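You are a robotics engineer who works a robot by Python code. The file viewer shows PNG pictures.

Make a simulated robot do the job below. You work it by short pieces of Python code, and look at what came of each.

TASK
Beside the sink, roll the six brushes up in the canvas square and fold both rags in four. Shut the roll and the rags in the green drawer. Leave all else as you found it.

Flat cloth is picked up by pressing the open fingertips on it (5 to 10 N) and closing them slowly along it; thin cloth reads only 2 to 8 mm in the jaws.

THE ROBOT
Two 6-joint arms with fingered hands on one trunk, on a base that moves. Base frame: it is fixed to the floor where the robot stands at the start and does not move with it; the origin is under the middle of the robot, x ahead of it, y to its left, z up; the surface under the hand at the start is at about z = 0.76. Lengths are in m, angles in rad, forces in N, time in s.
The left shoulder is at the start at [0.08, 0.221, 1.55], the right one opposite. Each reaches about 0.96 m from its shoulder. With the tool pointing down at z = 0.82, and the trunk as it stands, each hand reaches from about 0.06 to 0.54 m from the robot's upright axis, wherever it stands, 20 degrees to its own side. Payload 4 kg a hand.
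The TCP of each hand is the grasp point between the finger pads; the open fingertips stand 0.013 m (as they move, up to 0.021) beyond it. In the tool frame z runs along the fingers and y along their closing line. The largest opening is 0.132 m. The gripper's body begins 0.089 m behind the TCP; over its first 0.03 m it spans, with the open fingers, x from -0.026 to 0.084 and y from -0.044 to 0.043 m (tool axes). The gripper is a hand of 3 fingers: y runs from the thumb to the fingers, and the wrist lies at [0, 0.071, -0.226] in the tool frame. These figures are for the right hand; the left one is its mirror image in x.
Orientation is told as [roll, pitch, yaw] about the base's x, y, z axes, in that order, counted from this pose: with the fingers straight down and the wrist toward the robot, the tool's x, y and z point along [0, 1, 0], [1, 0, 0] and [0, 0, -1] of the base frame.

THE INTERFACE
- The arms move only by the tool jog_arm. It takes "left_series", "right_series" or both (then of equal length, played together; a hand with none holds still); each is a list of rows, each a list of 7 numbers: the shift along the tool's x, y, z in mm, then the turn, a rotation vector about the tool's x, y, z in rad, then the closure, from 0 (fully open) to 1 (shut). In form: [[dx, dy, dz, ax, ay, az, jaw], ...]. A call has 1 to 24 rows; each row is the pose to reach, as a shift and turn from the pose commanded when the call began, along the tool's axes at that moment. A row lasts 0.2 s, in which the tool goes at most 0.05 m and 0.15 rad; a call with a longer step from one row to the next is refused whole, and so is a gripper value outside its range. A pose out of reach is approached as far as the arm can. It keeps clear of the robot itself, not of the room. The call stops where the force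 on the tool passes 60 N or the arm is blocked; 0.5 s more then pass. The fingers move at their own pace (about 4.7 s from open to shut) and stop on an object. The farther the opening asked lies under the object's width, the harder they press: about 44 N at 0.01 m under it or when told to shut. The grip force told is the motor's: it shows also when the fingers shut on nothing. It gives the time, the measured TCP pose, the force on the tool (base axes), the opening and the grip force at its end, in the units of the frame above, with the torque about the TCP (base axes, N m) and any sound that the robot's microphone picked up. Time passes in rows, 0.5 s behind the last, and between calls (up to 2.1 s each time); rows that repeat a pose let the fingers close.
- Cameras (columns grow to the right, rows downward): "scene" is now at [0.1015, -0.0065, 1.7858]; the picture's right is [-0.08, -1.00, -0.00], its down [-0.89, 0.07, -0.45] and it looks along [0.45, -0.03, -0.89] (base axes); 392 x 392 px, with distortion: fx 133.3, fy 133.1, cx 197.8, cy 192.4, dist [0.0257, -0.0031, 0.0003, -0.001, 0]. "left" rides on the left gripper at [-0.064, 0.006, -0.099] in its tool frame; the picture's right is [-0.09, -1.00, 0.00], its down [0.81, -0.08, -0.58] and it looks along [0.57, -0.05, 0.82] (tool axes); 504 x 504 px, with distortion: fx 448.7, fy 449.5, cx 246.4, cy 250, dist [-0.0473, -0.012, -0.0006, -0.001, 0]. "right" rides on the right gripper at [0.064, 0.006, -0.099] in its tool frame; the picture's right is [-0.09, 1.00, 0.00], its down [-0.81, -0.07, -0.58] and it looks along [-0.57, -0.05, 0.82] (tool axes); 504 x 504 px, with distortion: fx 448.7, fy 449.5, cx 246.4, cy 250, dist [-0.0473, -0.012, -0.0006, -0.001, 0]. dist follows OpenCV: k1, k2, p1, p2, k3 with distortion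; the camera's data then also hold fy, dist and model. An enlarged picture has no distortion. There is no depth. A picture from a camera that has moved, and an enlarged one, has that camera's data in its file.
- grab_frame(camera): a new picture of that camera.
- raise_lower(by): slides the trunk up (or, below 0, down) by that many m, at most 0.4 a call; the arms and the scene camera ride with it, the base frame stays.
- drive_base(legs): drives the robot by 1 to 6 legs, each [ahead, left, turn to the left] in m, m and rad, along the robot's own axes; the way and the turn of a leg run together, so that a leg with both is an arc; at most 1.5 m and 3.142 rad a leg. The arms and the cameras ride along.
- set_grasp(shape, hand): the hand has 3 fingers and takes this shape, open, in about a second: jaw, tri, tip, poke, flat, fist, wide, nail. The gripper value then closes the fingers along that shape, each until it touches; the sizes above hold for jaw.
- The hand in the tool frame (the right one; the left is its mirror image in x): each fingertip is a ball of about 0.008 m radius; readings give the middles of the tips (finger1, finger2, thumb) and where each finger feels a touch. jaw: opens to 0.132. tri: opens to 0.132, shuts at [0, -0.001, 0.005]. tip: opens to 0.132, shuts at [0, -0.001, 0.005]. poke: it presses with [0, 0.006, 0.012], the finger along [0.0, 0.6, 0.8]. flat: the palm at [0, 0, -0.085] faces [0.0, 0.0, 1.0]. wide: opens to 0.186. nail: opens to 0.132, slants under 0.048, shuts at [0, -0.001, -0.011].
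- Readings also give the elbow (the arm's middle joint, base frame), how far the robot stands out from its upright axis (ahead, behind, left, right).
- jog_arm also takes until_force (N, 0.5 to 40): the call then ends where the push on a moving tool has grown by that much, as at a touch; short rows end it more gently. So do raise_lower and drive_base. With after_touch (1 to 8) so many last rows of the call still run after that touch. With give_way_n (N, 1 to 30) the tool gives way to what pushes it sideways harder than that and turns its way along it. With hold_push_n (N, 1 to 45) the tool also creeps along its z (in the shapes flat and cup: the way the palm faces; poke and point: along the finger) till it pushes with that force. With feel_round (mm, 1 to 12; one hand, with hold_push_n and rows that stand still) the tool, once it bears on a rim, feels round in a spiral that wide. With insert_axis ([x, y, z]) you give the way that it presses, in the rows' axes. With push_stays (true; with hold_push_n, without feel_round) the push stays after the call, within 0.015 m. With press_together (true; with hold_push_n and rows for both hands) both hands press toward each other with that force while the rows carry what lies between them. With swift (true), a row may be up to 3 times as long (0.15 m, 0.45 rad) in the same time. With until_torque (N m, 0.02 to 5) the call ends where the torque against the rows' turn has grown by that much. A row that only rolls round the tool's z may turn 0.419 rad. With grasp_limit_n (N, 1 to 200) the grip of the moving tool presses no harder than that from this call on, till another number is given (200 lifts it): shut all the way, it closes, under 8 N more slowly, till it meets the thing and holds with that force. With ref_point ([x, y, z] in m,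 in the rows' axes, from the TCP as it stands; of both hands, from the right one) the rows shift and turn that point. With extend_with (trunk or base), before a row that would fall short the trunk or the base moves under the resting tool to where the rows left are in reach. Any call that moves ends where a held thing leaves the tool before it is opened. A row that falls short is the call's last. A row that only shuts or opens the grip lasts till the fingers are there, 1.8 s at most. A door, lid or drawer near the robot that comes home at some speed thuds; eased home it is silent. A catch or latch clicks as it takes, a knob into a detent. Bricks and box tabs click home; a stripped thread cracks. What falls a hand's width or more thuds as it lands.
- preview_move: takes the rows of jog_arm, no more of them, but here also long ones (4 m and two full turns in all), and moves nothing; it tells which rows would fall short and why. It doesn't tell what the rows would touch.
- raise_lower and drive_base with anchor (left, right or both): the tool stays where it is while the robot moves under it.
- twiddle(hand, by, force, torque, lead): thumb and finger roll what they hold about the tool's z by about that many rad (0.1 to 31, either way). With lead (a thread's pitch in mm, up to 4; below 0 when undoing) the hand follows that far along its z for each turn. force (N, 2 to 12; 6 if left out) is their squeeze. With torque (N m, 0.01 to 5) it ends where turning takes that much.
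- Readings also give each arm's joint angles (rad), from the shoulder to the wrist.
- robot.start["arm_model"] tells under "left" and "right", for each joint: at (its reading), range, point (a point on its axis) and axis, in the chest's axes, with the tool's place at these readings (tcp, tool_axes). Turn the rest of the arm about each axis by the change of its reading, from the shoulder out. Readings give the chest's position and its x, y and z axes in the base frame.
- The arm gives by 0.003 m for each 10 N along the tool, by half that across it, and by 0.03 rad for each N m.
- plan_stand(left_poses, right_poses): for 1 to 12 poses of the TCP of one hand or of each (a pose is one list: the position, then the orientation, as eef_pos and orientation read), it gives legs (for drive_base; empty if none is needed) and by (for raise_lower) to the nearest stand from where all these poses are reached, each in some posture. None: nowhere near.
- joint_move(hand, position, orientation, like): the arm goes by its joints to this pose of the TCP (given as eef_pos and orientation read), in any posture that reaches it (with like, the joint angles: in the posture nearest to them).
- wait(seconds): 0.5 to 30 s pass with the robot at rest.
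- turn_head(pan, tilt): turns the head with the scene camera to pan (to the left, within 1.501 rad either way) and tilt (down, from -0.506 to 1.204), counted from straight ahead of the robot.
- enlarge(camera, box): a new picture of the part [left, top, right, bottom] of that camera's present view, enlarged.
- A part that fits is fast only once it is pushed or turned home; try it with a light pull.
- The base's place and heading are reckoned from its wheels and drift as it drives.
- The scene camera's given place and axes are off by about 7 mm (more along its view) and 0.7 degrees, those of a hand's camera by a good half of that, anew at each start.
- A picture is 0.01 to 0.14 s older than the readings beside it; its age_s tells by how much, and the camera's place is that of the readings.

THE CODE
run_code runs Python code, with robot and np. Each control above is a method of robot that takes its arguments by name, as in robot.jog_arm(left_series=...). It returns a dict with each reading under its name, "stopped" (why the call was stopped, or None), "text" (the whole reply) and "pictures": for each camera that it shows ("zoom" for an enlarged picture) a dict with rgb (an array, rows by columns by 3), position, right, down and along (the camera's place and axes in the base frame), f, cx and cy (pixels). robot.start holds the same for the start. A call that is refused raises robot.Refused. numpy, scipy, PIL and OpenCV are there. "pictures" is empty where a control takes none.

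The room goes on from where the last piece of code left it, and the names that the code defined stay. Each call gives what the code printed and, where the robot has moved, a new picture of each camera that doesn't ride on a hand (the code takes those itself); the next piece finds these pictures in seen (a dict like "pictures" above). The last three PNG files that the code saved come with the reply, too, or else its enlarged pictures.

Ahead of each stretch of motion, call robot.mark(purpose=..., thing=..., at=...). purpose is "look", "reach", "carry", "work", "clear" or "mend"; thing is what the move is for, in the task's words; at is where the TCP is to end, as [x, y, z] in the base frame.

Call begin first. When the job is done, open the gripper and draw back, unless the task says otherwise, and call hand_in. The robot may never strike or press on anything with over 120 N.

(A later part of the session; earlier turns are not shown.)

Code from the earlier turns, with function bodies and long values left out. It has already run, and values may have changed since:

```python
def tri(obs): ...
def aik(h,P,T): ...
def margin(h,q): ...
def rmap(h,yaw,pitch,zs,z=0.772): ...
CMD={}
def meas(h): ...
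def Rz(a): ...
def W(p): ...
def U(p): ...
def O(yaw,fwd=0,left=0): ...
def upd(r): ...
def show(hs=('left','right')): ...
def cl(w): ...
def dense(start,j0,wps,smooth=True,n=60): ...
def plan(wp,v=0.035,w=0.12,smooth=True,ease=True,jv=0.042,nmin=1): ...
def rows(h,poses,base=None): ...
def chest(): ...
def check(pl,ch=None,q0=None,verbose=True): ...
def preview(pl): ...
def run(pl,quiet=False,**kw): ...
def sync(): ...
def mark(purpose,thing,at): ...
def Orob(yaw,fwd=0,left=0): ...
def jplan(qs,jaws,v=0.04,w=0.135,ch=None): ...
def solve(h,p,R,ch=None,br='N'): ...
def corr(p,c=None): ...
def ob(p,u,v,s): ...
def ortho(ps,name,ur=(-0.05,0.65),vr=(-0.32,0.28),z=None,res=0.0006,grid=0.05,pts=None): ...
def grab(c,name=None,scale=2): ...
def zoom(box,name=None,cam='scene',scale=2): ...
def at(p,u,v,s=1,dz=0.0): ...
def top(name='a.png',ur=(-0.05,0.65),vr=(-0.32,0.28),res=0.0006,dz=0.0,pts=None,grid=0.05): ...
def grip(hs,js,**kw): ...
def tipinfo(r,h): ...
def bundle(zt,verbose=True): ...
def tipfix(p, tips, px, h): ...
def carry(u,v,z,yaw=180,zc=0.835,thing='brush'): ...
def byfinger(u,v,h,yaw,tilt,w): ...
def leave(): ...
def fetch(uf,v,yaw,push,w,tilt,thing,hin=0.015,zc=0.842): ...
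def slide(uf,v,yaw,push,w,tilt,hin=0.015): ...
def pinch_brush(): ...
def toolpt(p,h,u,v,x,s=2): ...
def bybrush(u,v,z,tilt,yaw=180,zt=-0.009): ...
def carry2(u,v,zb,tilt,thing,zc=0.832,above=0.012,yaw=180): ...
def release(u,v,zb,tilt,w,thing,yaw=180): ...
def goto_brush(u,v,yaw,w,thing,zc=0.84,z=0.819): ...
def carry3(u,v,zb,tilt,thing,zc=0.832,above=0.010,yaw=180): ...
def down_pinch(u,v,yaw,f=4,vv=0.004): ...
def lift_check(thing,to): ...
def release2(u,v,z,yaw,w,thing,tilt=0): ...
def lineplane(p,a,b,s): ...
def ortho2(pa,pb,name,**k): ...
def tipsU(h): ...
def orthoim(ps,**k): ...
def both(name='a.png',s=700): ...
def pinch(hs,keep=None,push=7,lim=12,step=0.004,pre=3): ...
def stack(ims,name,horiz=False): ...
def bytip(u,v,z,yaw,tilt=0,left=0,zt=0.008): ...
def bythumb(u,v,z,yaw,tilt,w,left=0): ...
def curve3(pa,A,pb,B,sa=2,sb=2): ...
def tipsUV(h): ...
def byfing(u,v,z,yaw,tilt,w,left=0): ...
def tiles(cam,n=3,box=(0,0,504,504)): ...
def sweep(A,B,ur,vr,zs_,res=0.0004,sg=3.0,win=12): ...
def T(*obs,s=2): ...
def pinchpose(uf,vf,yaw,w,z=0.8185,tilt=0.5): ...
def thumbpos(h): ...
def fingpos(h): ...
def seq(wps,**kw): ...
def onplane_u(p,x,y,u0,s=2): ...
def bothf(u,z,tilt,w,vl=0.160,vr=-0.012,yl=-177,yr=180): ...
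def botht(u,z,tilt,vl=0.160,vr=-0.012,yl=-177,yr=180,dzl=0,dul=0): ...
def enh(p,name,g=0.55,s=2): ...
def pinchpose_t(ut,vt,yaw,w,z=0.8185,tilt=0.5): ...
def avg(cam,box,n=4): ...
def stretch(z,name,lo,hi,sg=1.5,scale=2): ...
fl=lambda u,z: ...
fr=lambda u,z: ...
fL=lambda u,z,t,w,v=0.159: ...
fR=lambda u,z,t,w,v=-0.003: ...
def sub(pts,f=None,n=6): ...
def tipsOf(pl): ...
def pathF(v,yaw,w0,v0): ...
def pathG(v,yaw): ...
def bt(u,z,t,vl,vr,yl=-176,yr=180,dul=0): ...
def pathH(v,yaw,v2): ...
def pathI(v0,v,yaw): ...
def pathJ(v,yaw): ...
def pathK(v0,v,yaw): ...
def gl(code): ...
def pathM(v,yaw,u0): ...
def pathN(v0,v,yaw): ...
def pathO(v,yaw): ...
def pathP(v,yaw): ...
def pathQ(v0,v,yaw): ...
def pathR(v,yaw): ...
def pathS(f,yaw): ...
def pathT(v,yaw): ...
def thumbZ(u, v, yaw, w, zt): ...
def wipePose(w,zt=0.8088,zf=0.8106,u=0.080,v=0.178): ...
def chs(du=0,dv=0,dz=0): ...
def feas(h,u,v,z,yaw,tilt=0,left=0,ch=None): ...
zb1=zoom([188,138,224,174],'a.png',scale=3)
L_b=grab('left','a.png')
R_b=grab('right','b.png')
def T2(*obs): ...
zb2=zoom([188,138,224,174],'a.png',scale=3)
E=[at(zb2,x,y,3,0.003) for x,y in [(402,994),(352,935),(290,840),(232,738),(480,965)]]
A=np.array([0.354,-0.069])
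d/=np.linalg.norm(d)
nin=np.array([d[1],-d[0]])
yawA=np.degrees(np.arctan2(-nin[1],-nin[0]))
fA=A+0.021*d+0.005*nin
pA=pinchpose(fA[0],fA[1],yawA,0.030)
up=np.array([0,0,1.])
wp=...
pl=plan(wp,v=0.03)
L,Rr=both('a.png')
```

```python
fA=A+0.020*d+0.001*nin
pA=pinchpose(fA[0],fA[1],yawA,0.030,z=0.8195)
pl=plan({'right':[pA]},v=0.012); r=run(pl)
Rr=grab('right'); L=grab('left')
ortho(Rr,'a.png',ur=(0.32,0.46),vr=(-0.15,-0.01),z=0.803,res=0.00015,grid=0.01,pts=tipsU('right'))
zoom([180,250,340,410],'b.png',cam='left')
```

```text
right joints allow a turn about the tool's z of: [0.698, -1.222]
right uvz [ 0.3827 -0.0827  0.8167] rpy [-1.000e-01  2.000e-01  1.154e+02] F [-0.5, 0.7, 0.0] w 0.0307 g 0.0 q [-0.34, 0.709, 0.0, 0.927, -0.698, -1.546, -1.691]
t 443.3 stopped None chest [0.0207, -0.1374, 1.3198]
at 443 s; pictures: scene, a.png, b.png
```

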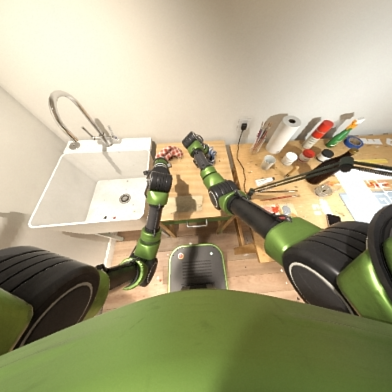

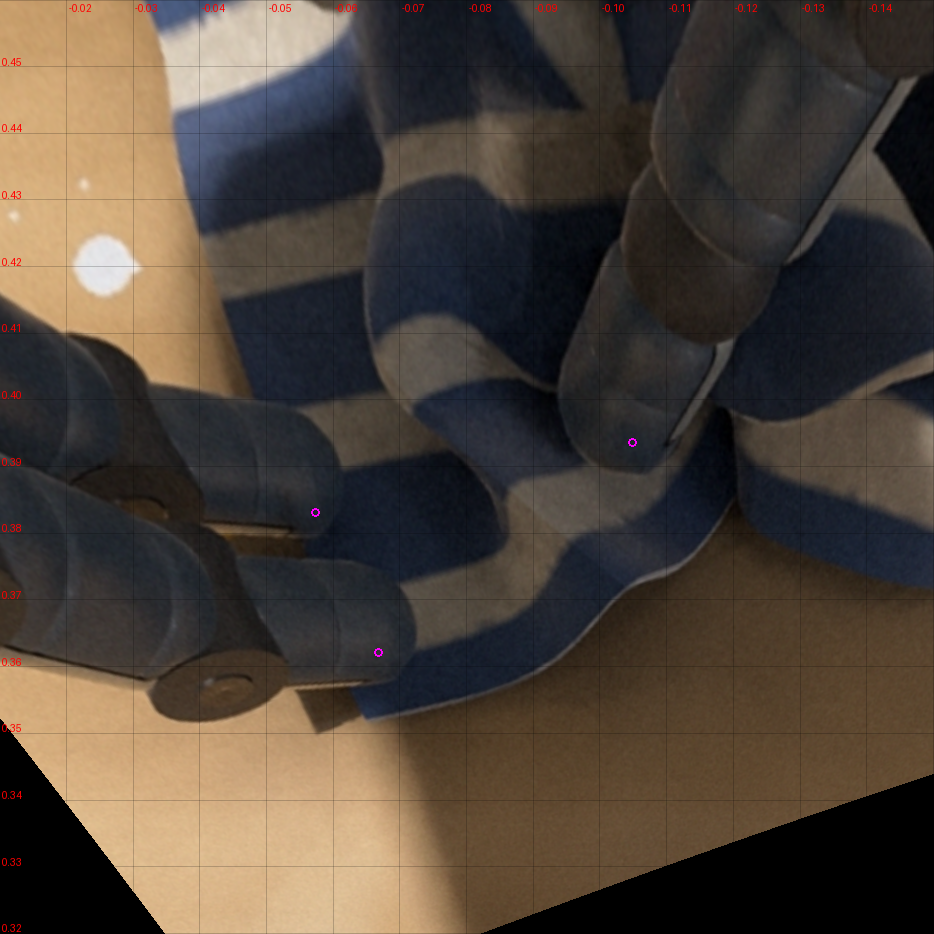

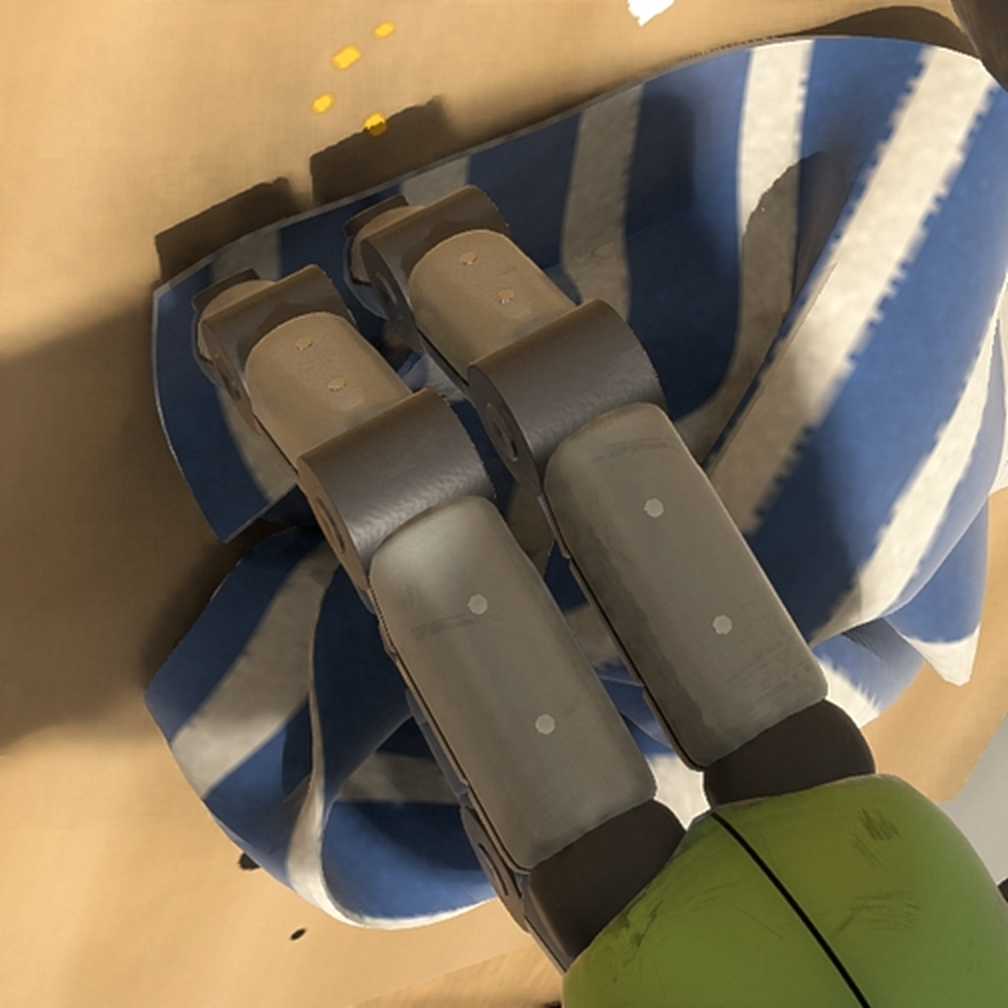

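```python
r=pinch(['right'],keep={'right':1},push=7,lim=12,step=0.0035)
L,Rr=both('a.png')
```

```text
right joints allow a turn about the tool's z of: [0.698, -1.222]
right uvz [ 0.3768 -0.0674  0.8122] rpy [ -0.3   0.4 115.4] F [1.7, -1.8, 8.0] w 0.0102 g 11.9 q [-0.368, 0.707, 0.0, 0.913, -0.702, -1.552, -1.66]
t 446.7 stopped None chest [0.0197, -0.1377, 1.3198]
right tips z-ZT [0.0087, 0.0105, 0.0119] tool [[0.012, 0.0069, 0.0034], [-0.0123, 0.0069, 0.0017], [0.0001, -0.0067, 0.0003]] touch None meanF [1.65, -1.73, 7.6]
at 447 s; pictures: scene, a.png
```

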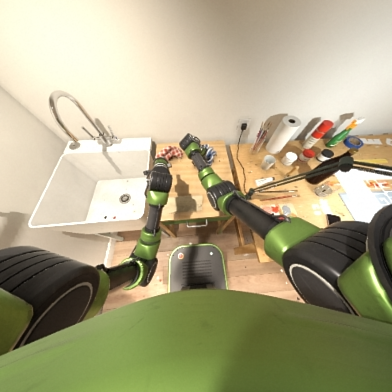

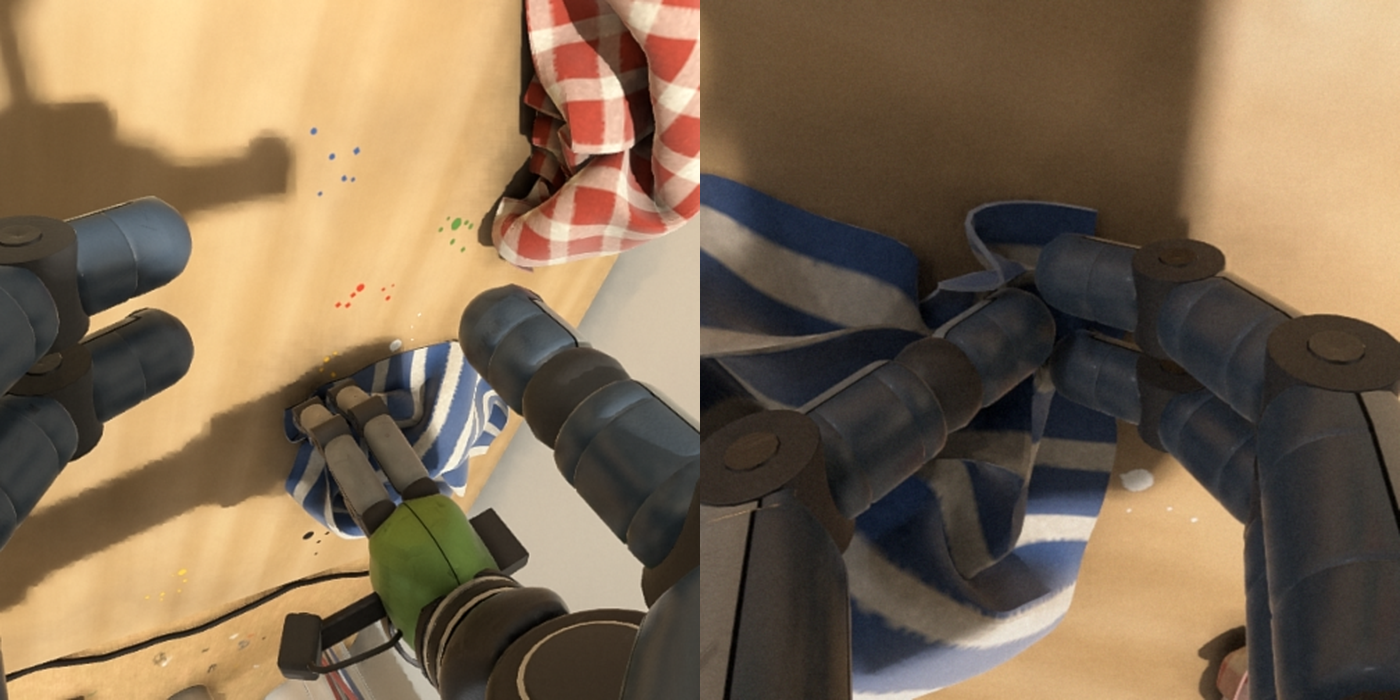

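```python
z=zoom([150,130,330,310],cam='right'); enh(z,'a.png',g=0.5,s=2)
z=zoom([195,255,305,365],cam='left'); enh(z,'b.png',g=0.6,s=2)
print(r['text'])
```

```text
time: 446.7
left_eef_pos: [0.5506, 0.0502, 0.9588]
left_orientation: [0.101, 0.513, -2.815]
left_ft_force: [0.3, 0.8, 0.4]
left_mean force: [0.1, 0.9, 0.3]
left_wrist_torque: [-0.11, 0.11, -0.05]
left_width: 0.0502
left_gripper_force: 0.1
left_shape: jaw
left_fingertips: [[-0.0121, 0.0331, 0.0065], [0.0117, 0.033, 0.0046], [0.0002, -0.0351, 0.0035]]
left_joint angles: [-0.356, -0.044, 0.0, 2.264, -0.506, -1.101, -2.623]
left_elbow: [0.092, 0.085, 0.944]
right_eef_pos: [0.7092, -0.1193, 0.8122]
right_orientation: [-0.005, 0.007, 2.138]
right_ft_force: [1.7, -1.8, 8.0]
right_mean force: [1.65, -1.73, 7.6]
right_wrist_torque: [-0.07, 0.03, -0.02]
right_width: 0.0102
right_gripper_force: 11.9
right_shape: jaw
right_fingertips: [[0.012, 0.0069, 0.0034], [-0.0123, 0.0069, 0.0017], [0.0001, -0.0067, 0.0003]]
right_joint angles: [-0.368, 0.707, 0.0, 0.913, -0.702, -1.552, -1.66]
right_elbow: [0.364, -0.22, 1.06]
right joints allow a turn about the tool's z of: [0.698, -1.222]
trunk travel left (down, up): [-0.572, 0.268]
robot x, y, heading: [0.0159, -0.1353, 0.116]
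stands out: [0.73, 0.29, 0.31, 0.31]
chest position: [0.0197, -0.1377, 1.3198]
chest axes: [[0.9929, 0.1189, -0.0018], [-0.1189, 0.9929, -0.0002], [0.0018, 0.0004, 1.0]]
head pan, tilt: [-0.077, 1.096]
at 447 s; pictures: a.png, b.png
```

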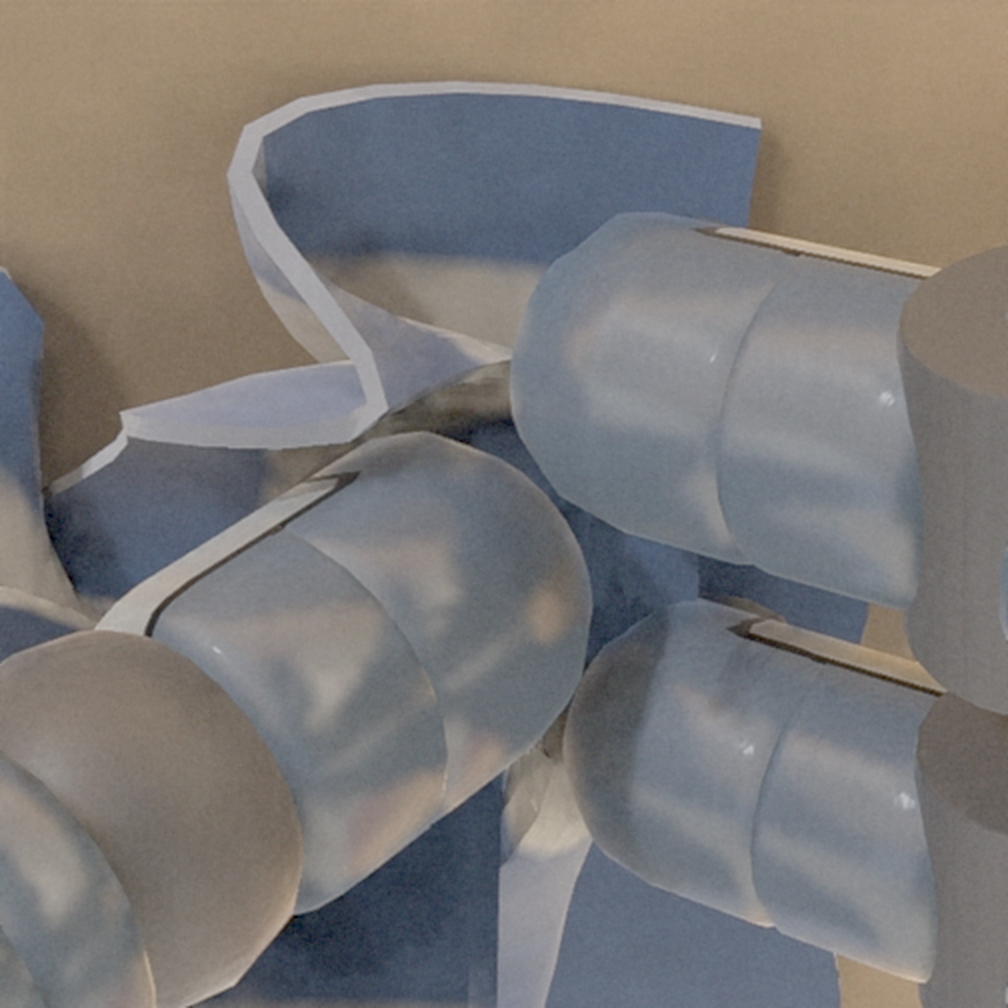

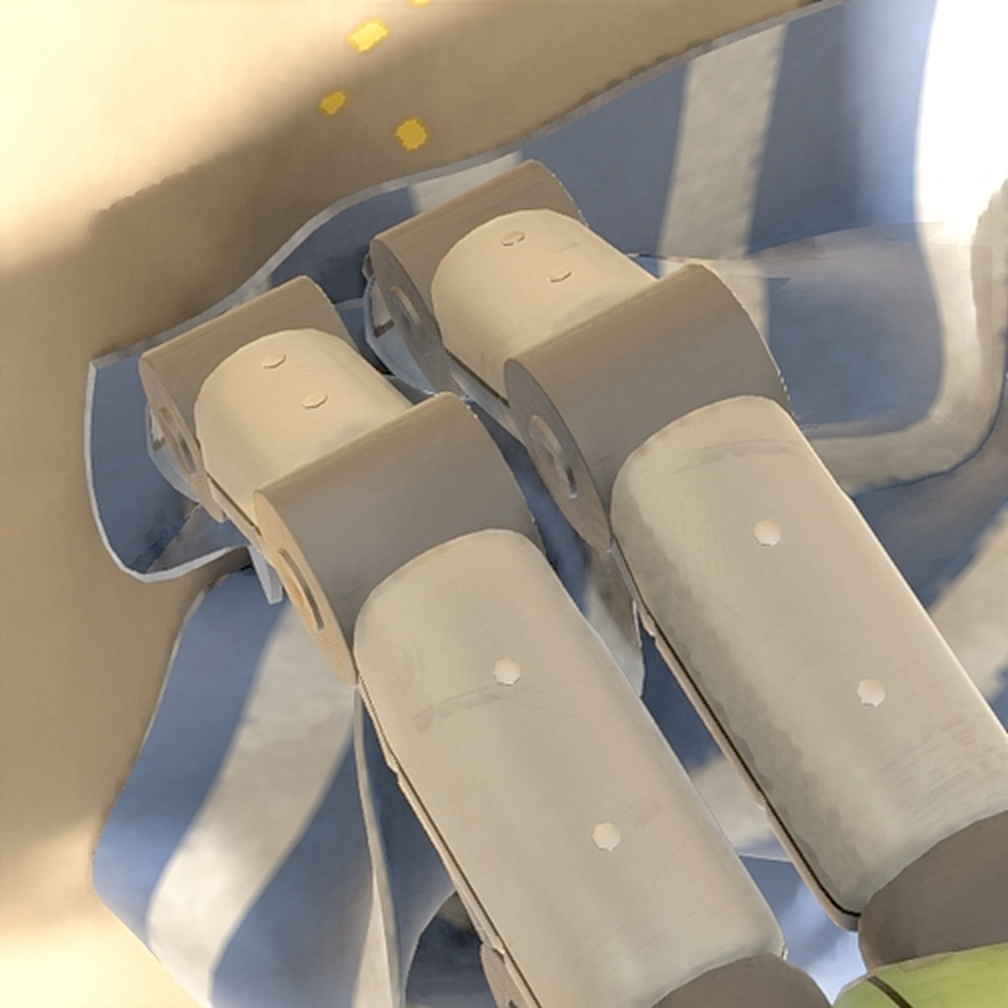

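```python
p,R=meas('right'); CMD['right']=(CMD['right'][0],CMD['right'][1])
mark('carry','blue rag',p+0.02*up)
pl=plan({'right':[(p+0.02*up,CMD['right'][1],1.0)]},v=0.008); r=run(pl); tipinfo(r,'right')
Rr=grab('right'); enh(Rr,'a.png',g=0.6,s=2)
z=zoom([180,250,340,410],cam='left'); enh(z,'b.png',g=0.7,s=2)
```

```text
right joints allow a turn about the tool's z of: [0.873, -1.222]
right uvz [ 0.3754 -0.0666  0.8312] rpy [-1.000e-01  2.000e-01  1.155e+02] F [-0.3, 0.4, -0.9] w 0.0022 g 12.3 q [-0.368, 0.702, 0.0, 0.981, -0.7, -1.6, -1.7]
t 448.1 stopped None chest [0.0207, -0.1373, 1.3198]
right tips z-ZT [0.0281, 0.0278, 0.03] tool [[0.0117, 0.0047, 0.0031], [-0.0121, 0.004, 0.0034], [0.0, -0.0025, 0.0012]] touch None meanF None
at 448 s; pictures: scene, a.png, b.png
```

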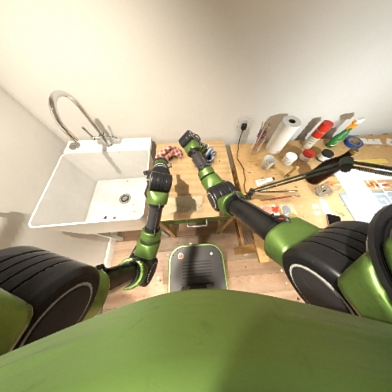

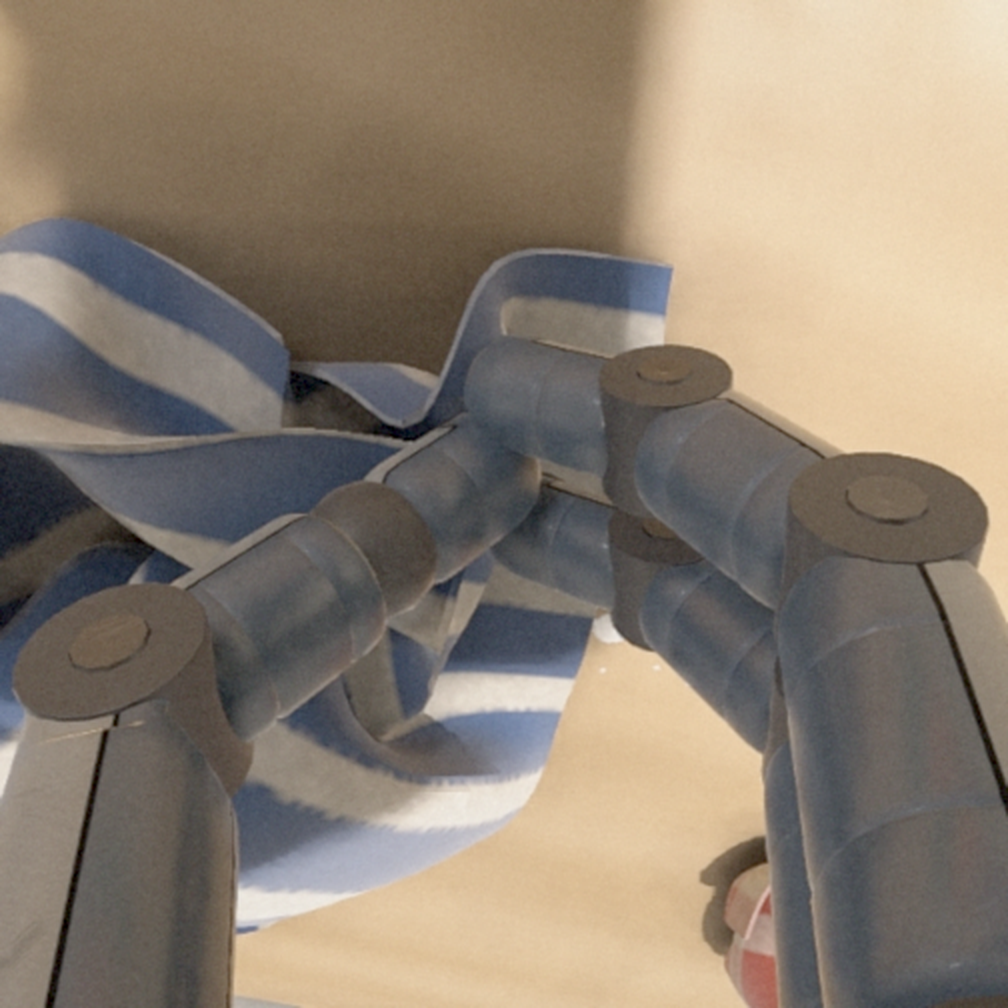

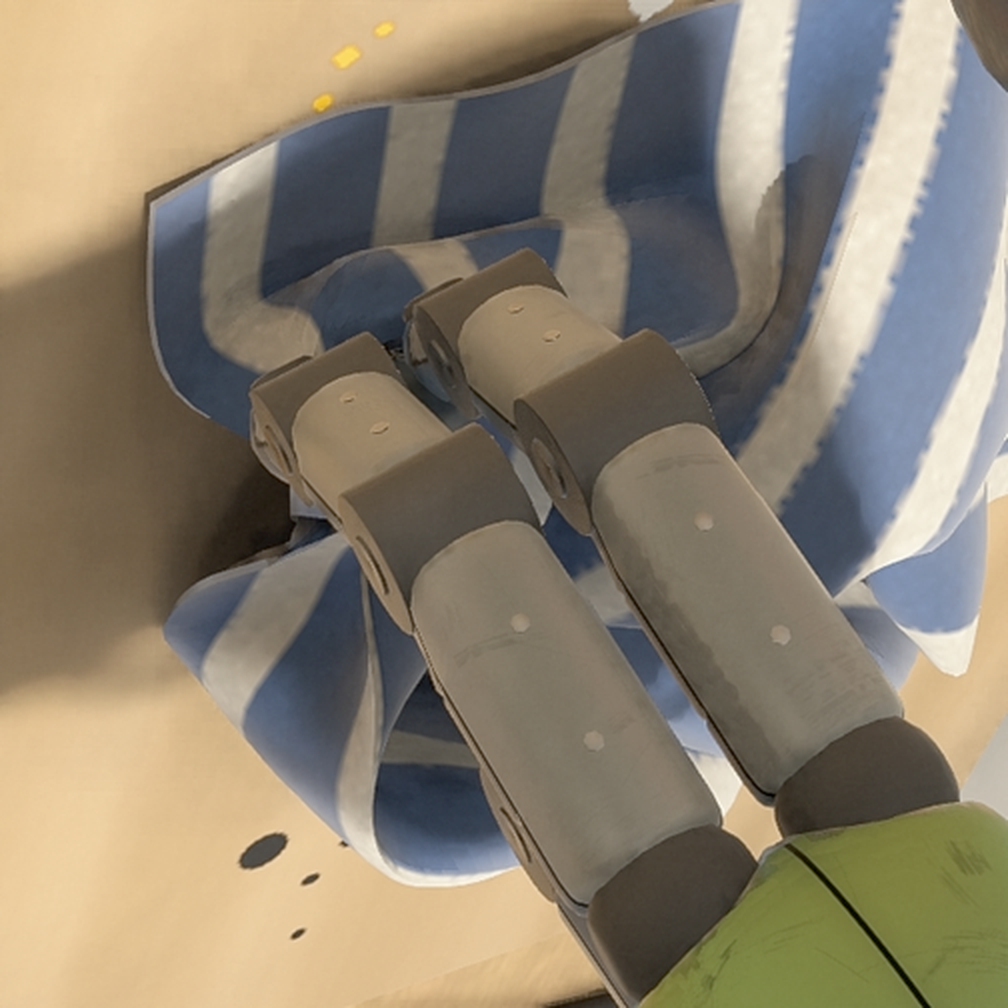

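```python
p,R=CMD['right']; y=R[:,1]
mark('mend','blue rag',p+0.022*up-0.018*y)
pl=plan({'right':[(p+0.016*up-0.004*y,R,cl(0.012)),(p+0.022*up-0.018*y,R,cl(0.042))]},v=0.015); r=run(pl)
Rr=grab('right'); enh(Rr,'a.png',g=0.6,s=2)
zl=zoom([180,250,340,410],cam='left'); enh(zl,'b.png',g=0.7,s=2)
print(np.round(tipsU('right'),4))
```

```text
right joints allow a turn about the tool's z of: [0.873, -1.222]
right uvz [ 0.3835 -0.0834  0.853 ] rpy [ -0.2   0.2 115.5] F [-0.4, 1.2, -0.5] w 0.0419 g 0.1 q [-0.339, 0.71, 0.0, 1.028, -0.698, -1.625, -1.759]
t 450.5 stopped None chest [0.0207, -0.1375, 1.3198]
[[ 0.3601 -0.0623  0.8479]
 [ 0.3829 -0.0534  0.8477]
 [ 0.3958 -0.1107  0.849 ]]
at 450 s; pictures: scene, a.png, b.png
```

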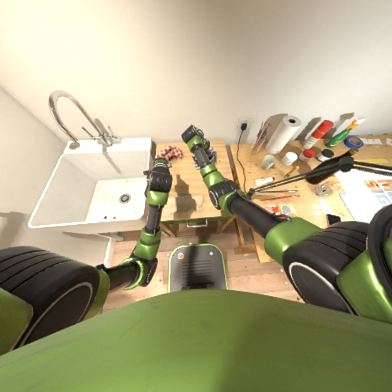

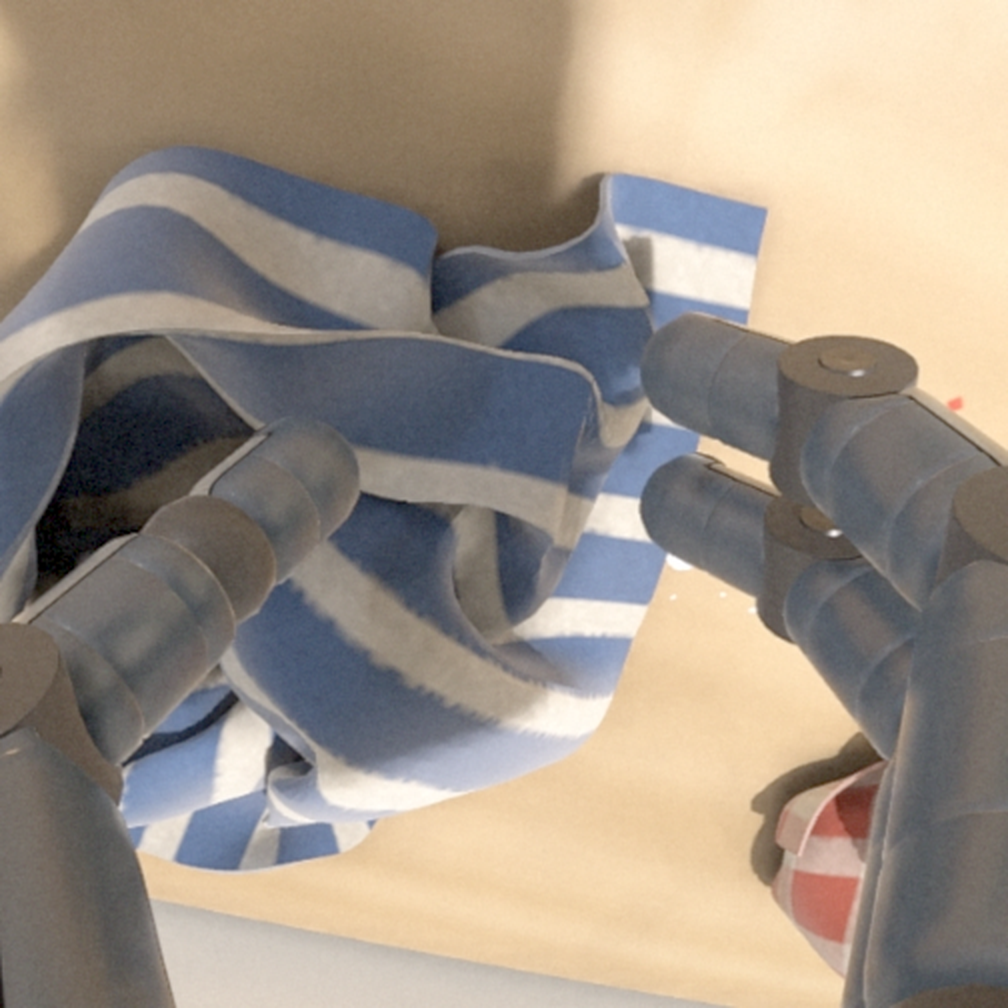

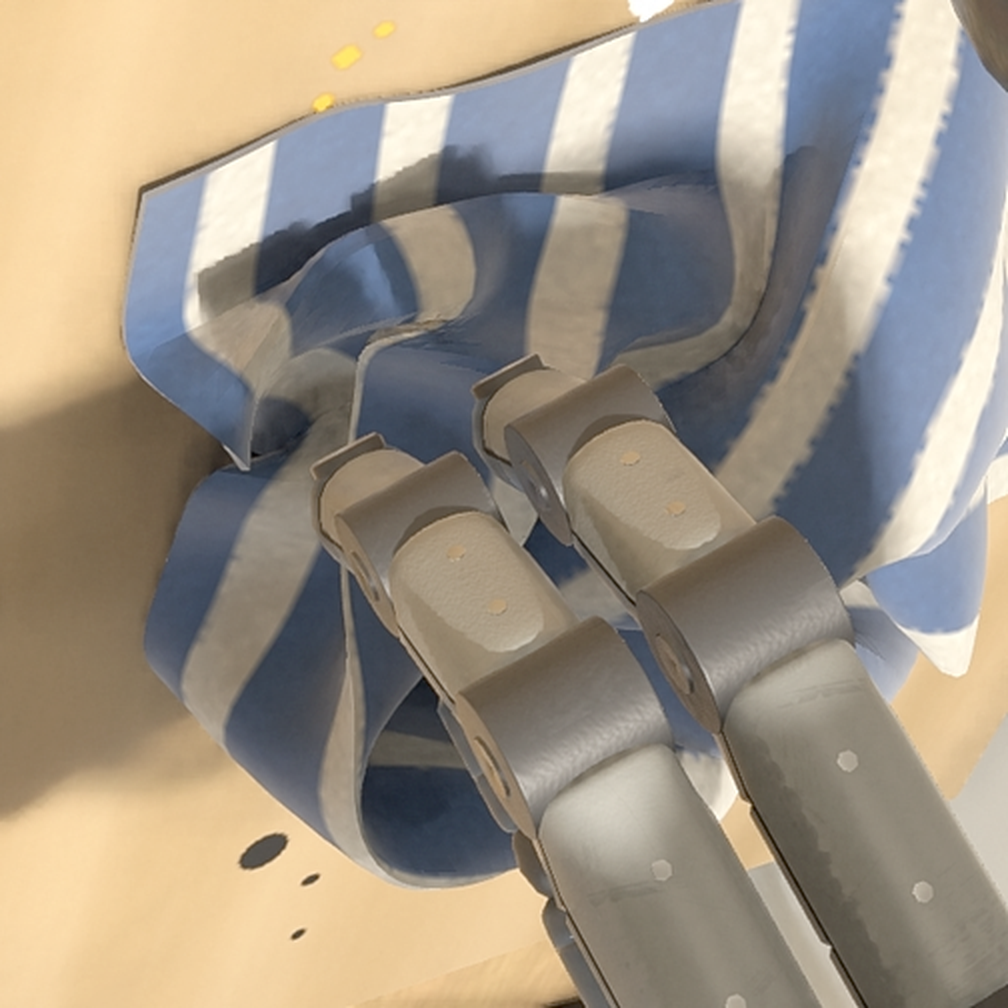

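```python
print('corner',T((Rr,767,208),(zl,141,190)))
print('bend',T((Rr,608,175),(zl,128,350)))
print('peak',T((Rr,603,215),(zl,248,468)))
print('foldcorner',T((Rr,590,372),(zl,368,343)))
print('stripe2 ridge',T((Rr,640,420),(zl,410,215)))
for nm,(x,y) in {'valley':(530,253),'v2':(450,252),'next':(435,225)}.items():
    print(nm,[np.round(at(Rr,x,y,2,dz),4).tolist() for dz in (0.004,0.012,0.02)])
ortho(Rr,'a.png',ur=(0.32,0.46),vr=(-0.15,-0.01),z=0.812,res=0.00015,grid=0.01,pts=tipsU('right'))
```

```text
corner (array([ 0.3462, -0.0468,  0.8035]), [[-0.1, 1.4], [-1.8, 0.4]])
bend (array([ 0.3506, -0.0754,  0.8046]), [[-0.0, 1.9], [-2.3, 0.6]])
peak (array([ 0.3544, -0.077 ,  0.8275]), [[0.1, 13.4], [-14.5, 3.0]])
foldcorner (array([ 0.3797, -0.0675,  0.8182]), [[-0.0, 0.7], [-0.9, 0.1]])
stripe2 ridge (array([ 0.388 , -0.0527,  0.8101]), [[0.2, -2.8], [3.9, 0.2]])
valley [[0.3676, -0.0831, 0.804], [0.3649, -0.0844, 0.812], [0.3623, -0.0856, 0.82]]
v2 [[0.3723, -0.0967, 0.804], [0.3694, -0.0972, 0.812], [0.3665, -0.0977, 0.82]]
next [[0.3686, -0.1007, 0.804], [0.3659, -0.101, 0.812], [0.3632, -0.1014, 0.82]]
at 450 s; pictures: a.png
```

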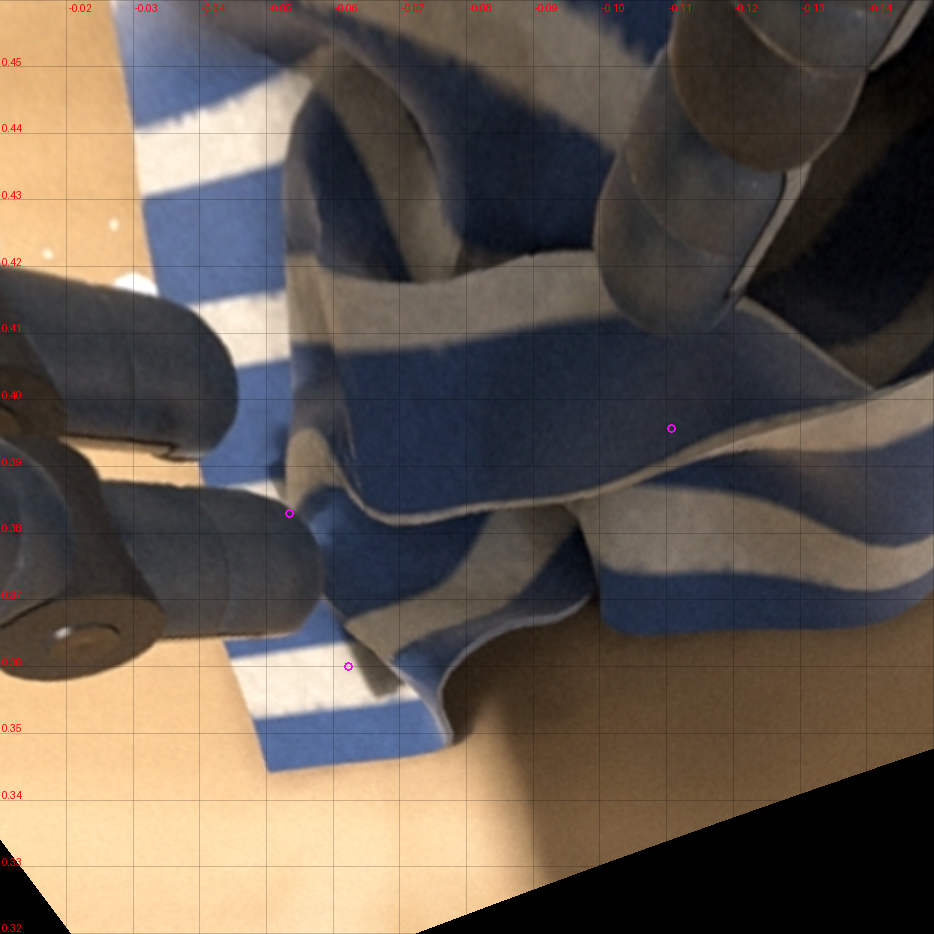

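```python
zl2=zoom([230,215,400,385],cam='left'); enh(zl2,'a.png',g=0.8,s=2)
zr2=zoom([40,220,340,520-20],cam='right'); enh(zr2,'b.png',g=0.7,s=2)
```

```text
at 450 s; pictures: a.png, b.png
```

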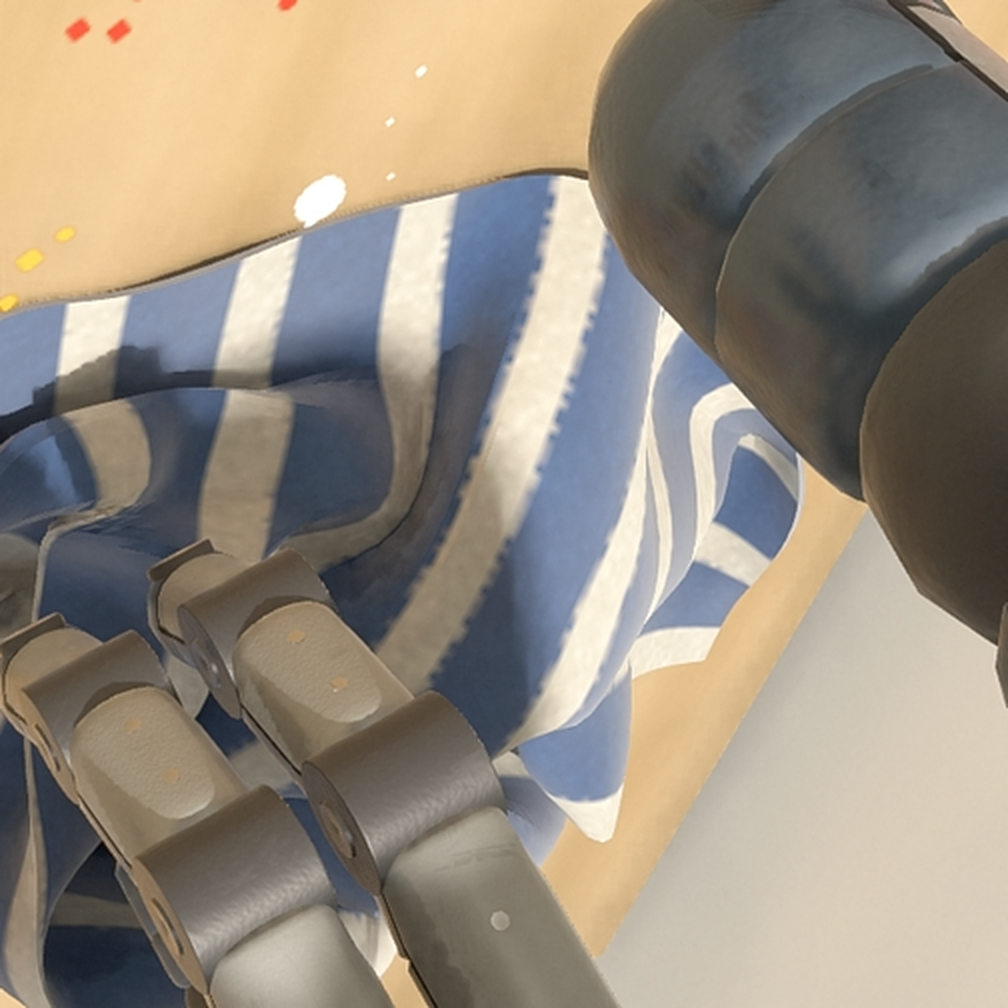

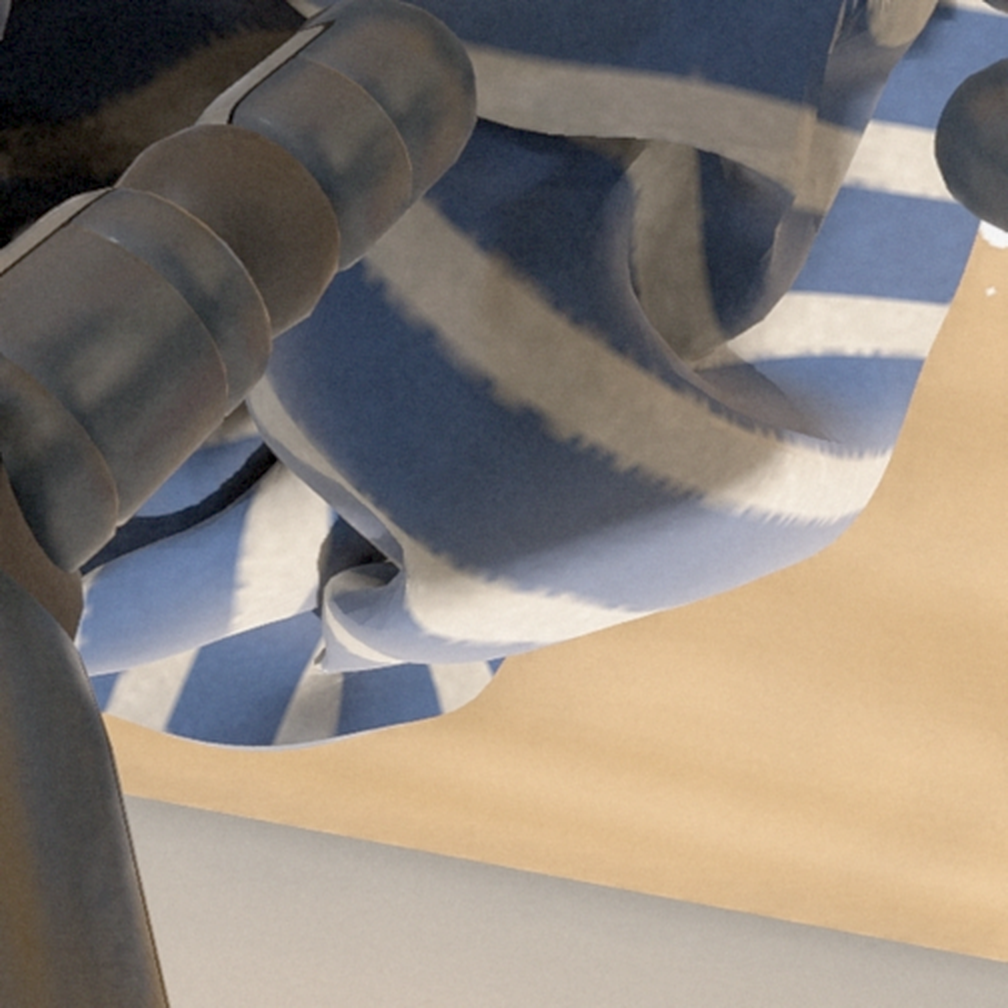

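```python
print('s4 far'); curve3(zr2,[(925,358),(830,355),(750,362)],zl2,[(458,193),(445,290),(437,380),(428,470)])
print('s5 near'); curve3(zr2,[(893,452),(800,436),(720,405),(600,335),(500,260),(425,200)],zl2,[(556,170),(540,250),(515,340),(480,440),(450,520),(410,600),(380,650)])
print('s5 far'); curve3(zr2,[(790,517),(700,497),(600,452),(500,390),(420,325)],zl2,[(610,190),(605,235),(590,310),(560,410),(530,500),(490,580),(440,670)])
print('s6 near'); curve3(zr2,[(640,610),(520,590),(430,550),(350,490)],zl2,[(662,300),(650,420),(625,510),(590,600),(550,690),(525,740)])
for t in (10,20,30): print(t,[(y,feas('right',0.475,-0.065,0.82,y,t)) for y in (130,150,170,185)])
```

```text
s4 far
(925, 358) []
(830, 355) [([0.4619, -0.034, 0.793], [458.0, 193.0], np.float64(2.8))]
(750, 362) [([0.462, -0.0475, 0.7986], [447.0, 278.0], np.float64(0.0)), ([0.4619, -0.0475, 0.7987], [446.0, 279.0], np.float64(0.0)), ([0.4618, -0.0475, 0.7988], [446.0, 280.0], np.float64(0.0))]
s5 near
(893, 452) [([0.4222, -0.0473, 0.8506], [443.0, 533.0], np.float64(0.0))]
(800, 436) [([0.4272, -0.0559, 0.8467], [434.0, 552.0], np.float64(0.0)), ([0.427, -0.056, 0.8468], [433.0, 554.0], np.float64(0.0))]
(720, 405) [([0.4235, -0.0667, 0.8489], [398.0, 620.0], np.float64(0.0))]
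(600, 335) []
(500, 260) []
(425, 200) []
s5 far
(790, 517) [([0.4821, -0.0332, 0.8084], [605.0, 235.0], np.float64(0.0)), ([0.482, -0.0333, 0.8085], [605.0, 236.0], np.float64(0.0)), ([0.4314, -0.0557, 0.8547], [487.0, 585.0], np.float64(0.0))]
(700, 497) [([0.5022, -0.0411, 0.7906], [609.0, 196.0], np.float64(0.0)), ([0.5021, -0.0411, 0.7907], [609.0, 197.0], np.float64(0.0)), ([0.4345, -0.065, 0.8523], [471.0, 615.0], np.float64(0.0))]
(600, 452) []
(500, 390) []
(420, 325) []
s6 near
(640, 610) [([0.4888, -0.0549, 0.8265], [652.0, 402.0], np.float64(0.0))]
(520, 590) [([0.5089, -0.0689, 0.8124], [653.0, 395.0], np.float64(0.1))]
(430, 550) [([0.5445, -0.08, 0.781], [661.0, 308.0], np.float64(0.0))]
(350, 490) []
10 [(130, (0.35, 1.14)), (150, (0.65, 1.09)), (170, (0.51, 1.07)), (185, (0.1, 1.06))]
20 [(130, (0.72, 1.07)), (150, (0.86, 1.05)), (170, (0.62, 1.04)), (185, (0.17, 1.03))]
30 [(130, (0.86, 1.04)), (150, (0.96, 1.02)), (170, (0.85, 1.01)), (185, (0.34, 1.01))]
at 450 s; pictures: none, as the robot has not moved
```

```python
mark('reach','blue rag',W([0.472,-0.062,0.815]))
wp={'right':[(W([0.40,-0.078,0.878]),O(128,3),cl(0.048)),(W([0.445,-0.066,0.888]),O(155,7),cl(0.056)),(W([0.468,-0.062,0.872]),O(166,8),cl(0.06))]}
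pl=plan(wp,v=0.03); check(pl); r=run(pl)
R1=grab('right'); enh(R1,'a.png',g=0.7,s=2)
zl3=zoom([215,215,415,415],cam='left'); enh(zl3,'b.png',g=0.8,s=2)
print(np.round(tipsU('right'),4))
```

```text
right 9 rows; maxerr 0.0000 bad [] maxdq 0.10 minmargin 0.42 qend [-0.29  0.75  0.    0.97 -0.43 -1.   -2.5 ] elbow zmin 1.06
right joints allow a turn about the tool's z of: [0.873, -0.349]
right uvz [ 0.4674 -0.0619  0.8703] rpy [ -1.9   7.5 165.7] F [-0.4, 1.2, 0.3] w 0.0595 g 0.1 q [-0.291, 0.742, 0.0, 0.991, -0.433, -1.009, -2.501]
t 452.8 stopped None chest [0.0208, -0.1376, 1.3198]
[[ 0.4298 -0.0641  0.8598]
 [ 0.4358 -0.041   0.8607]
 [ 0.5054 -0.0717  0.8716]]
at 453 s; pictures: scene, a.png, b.png
```

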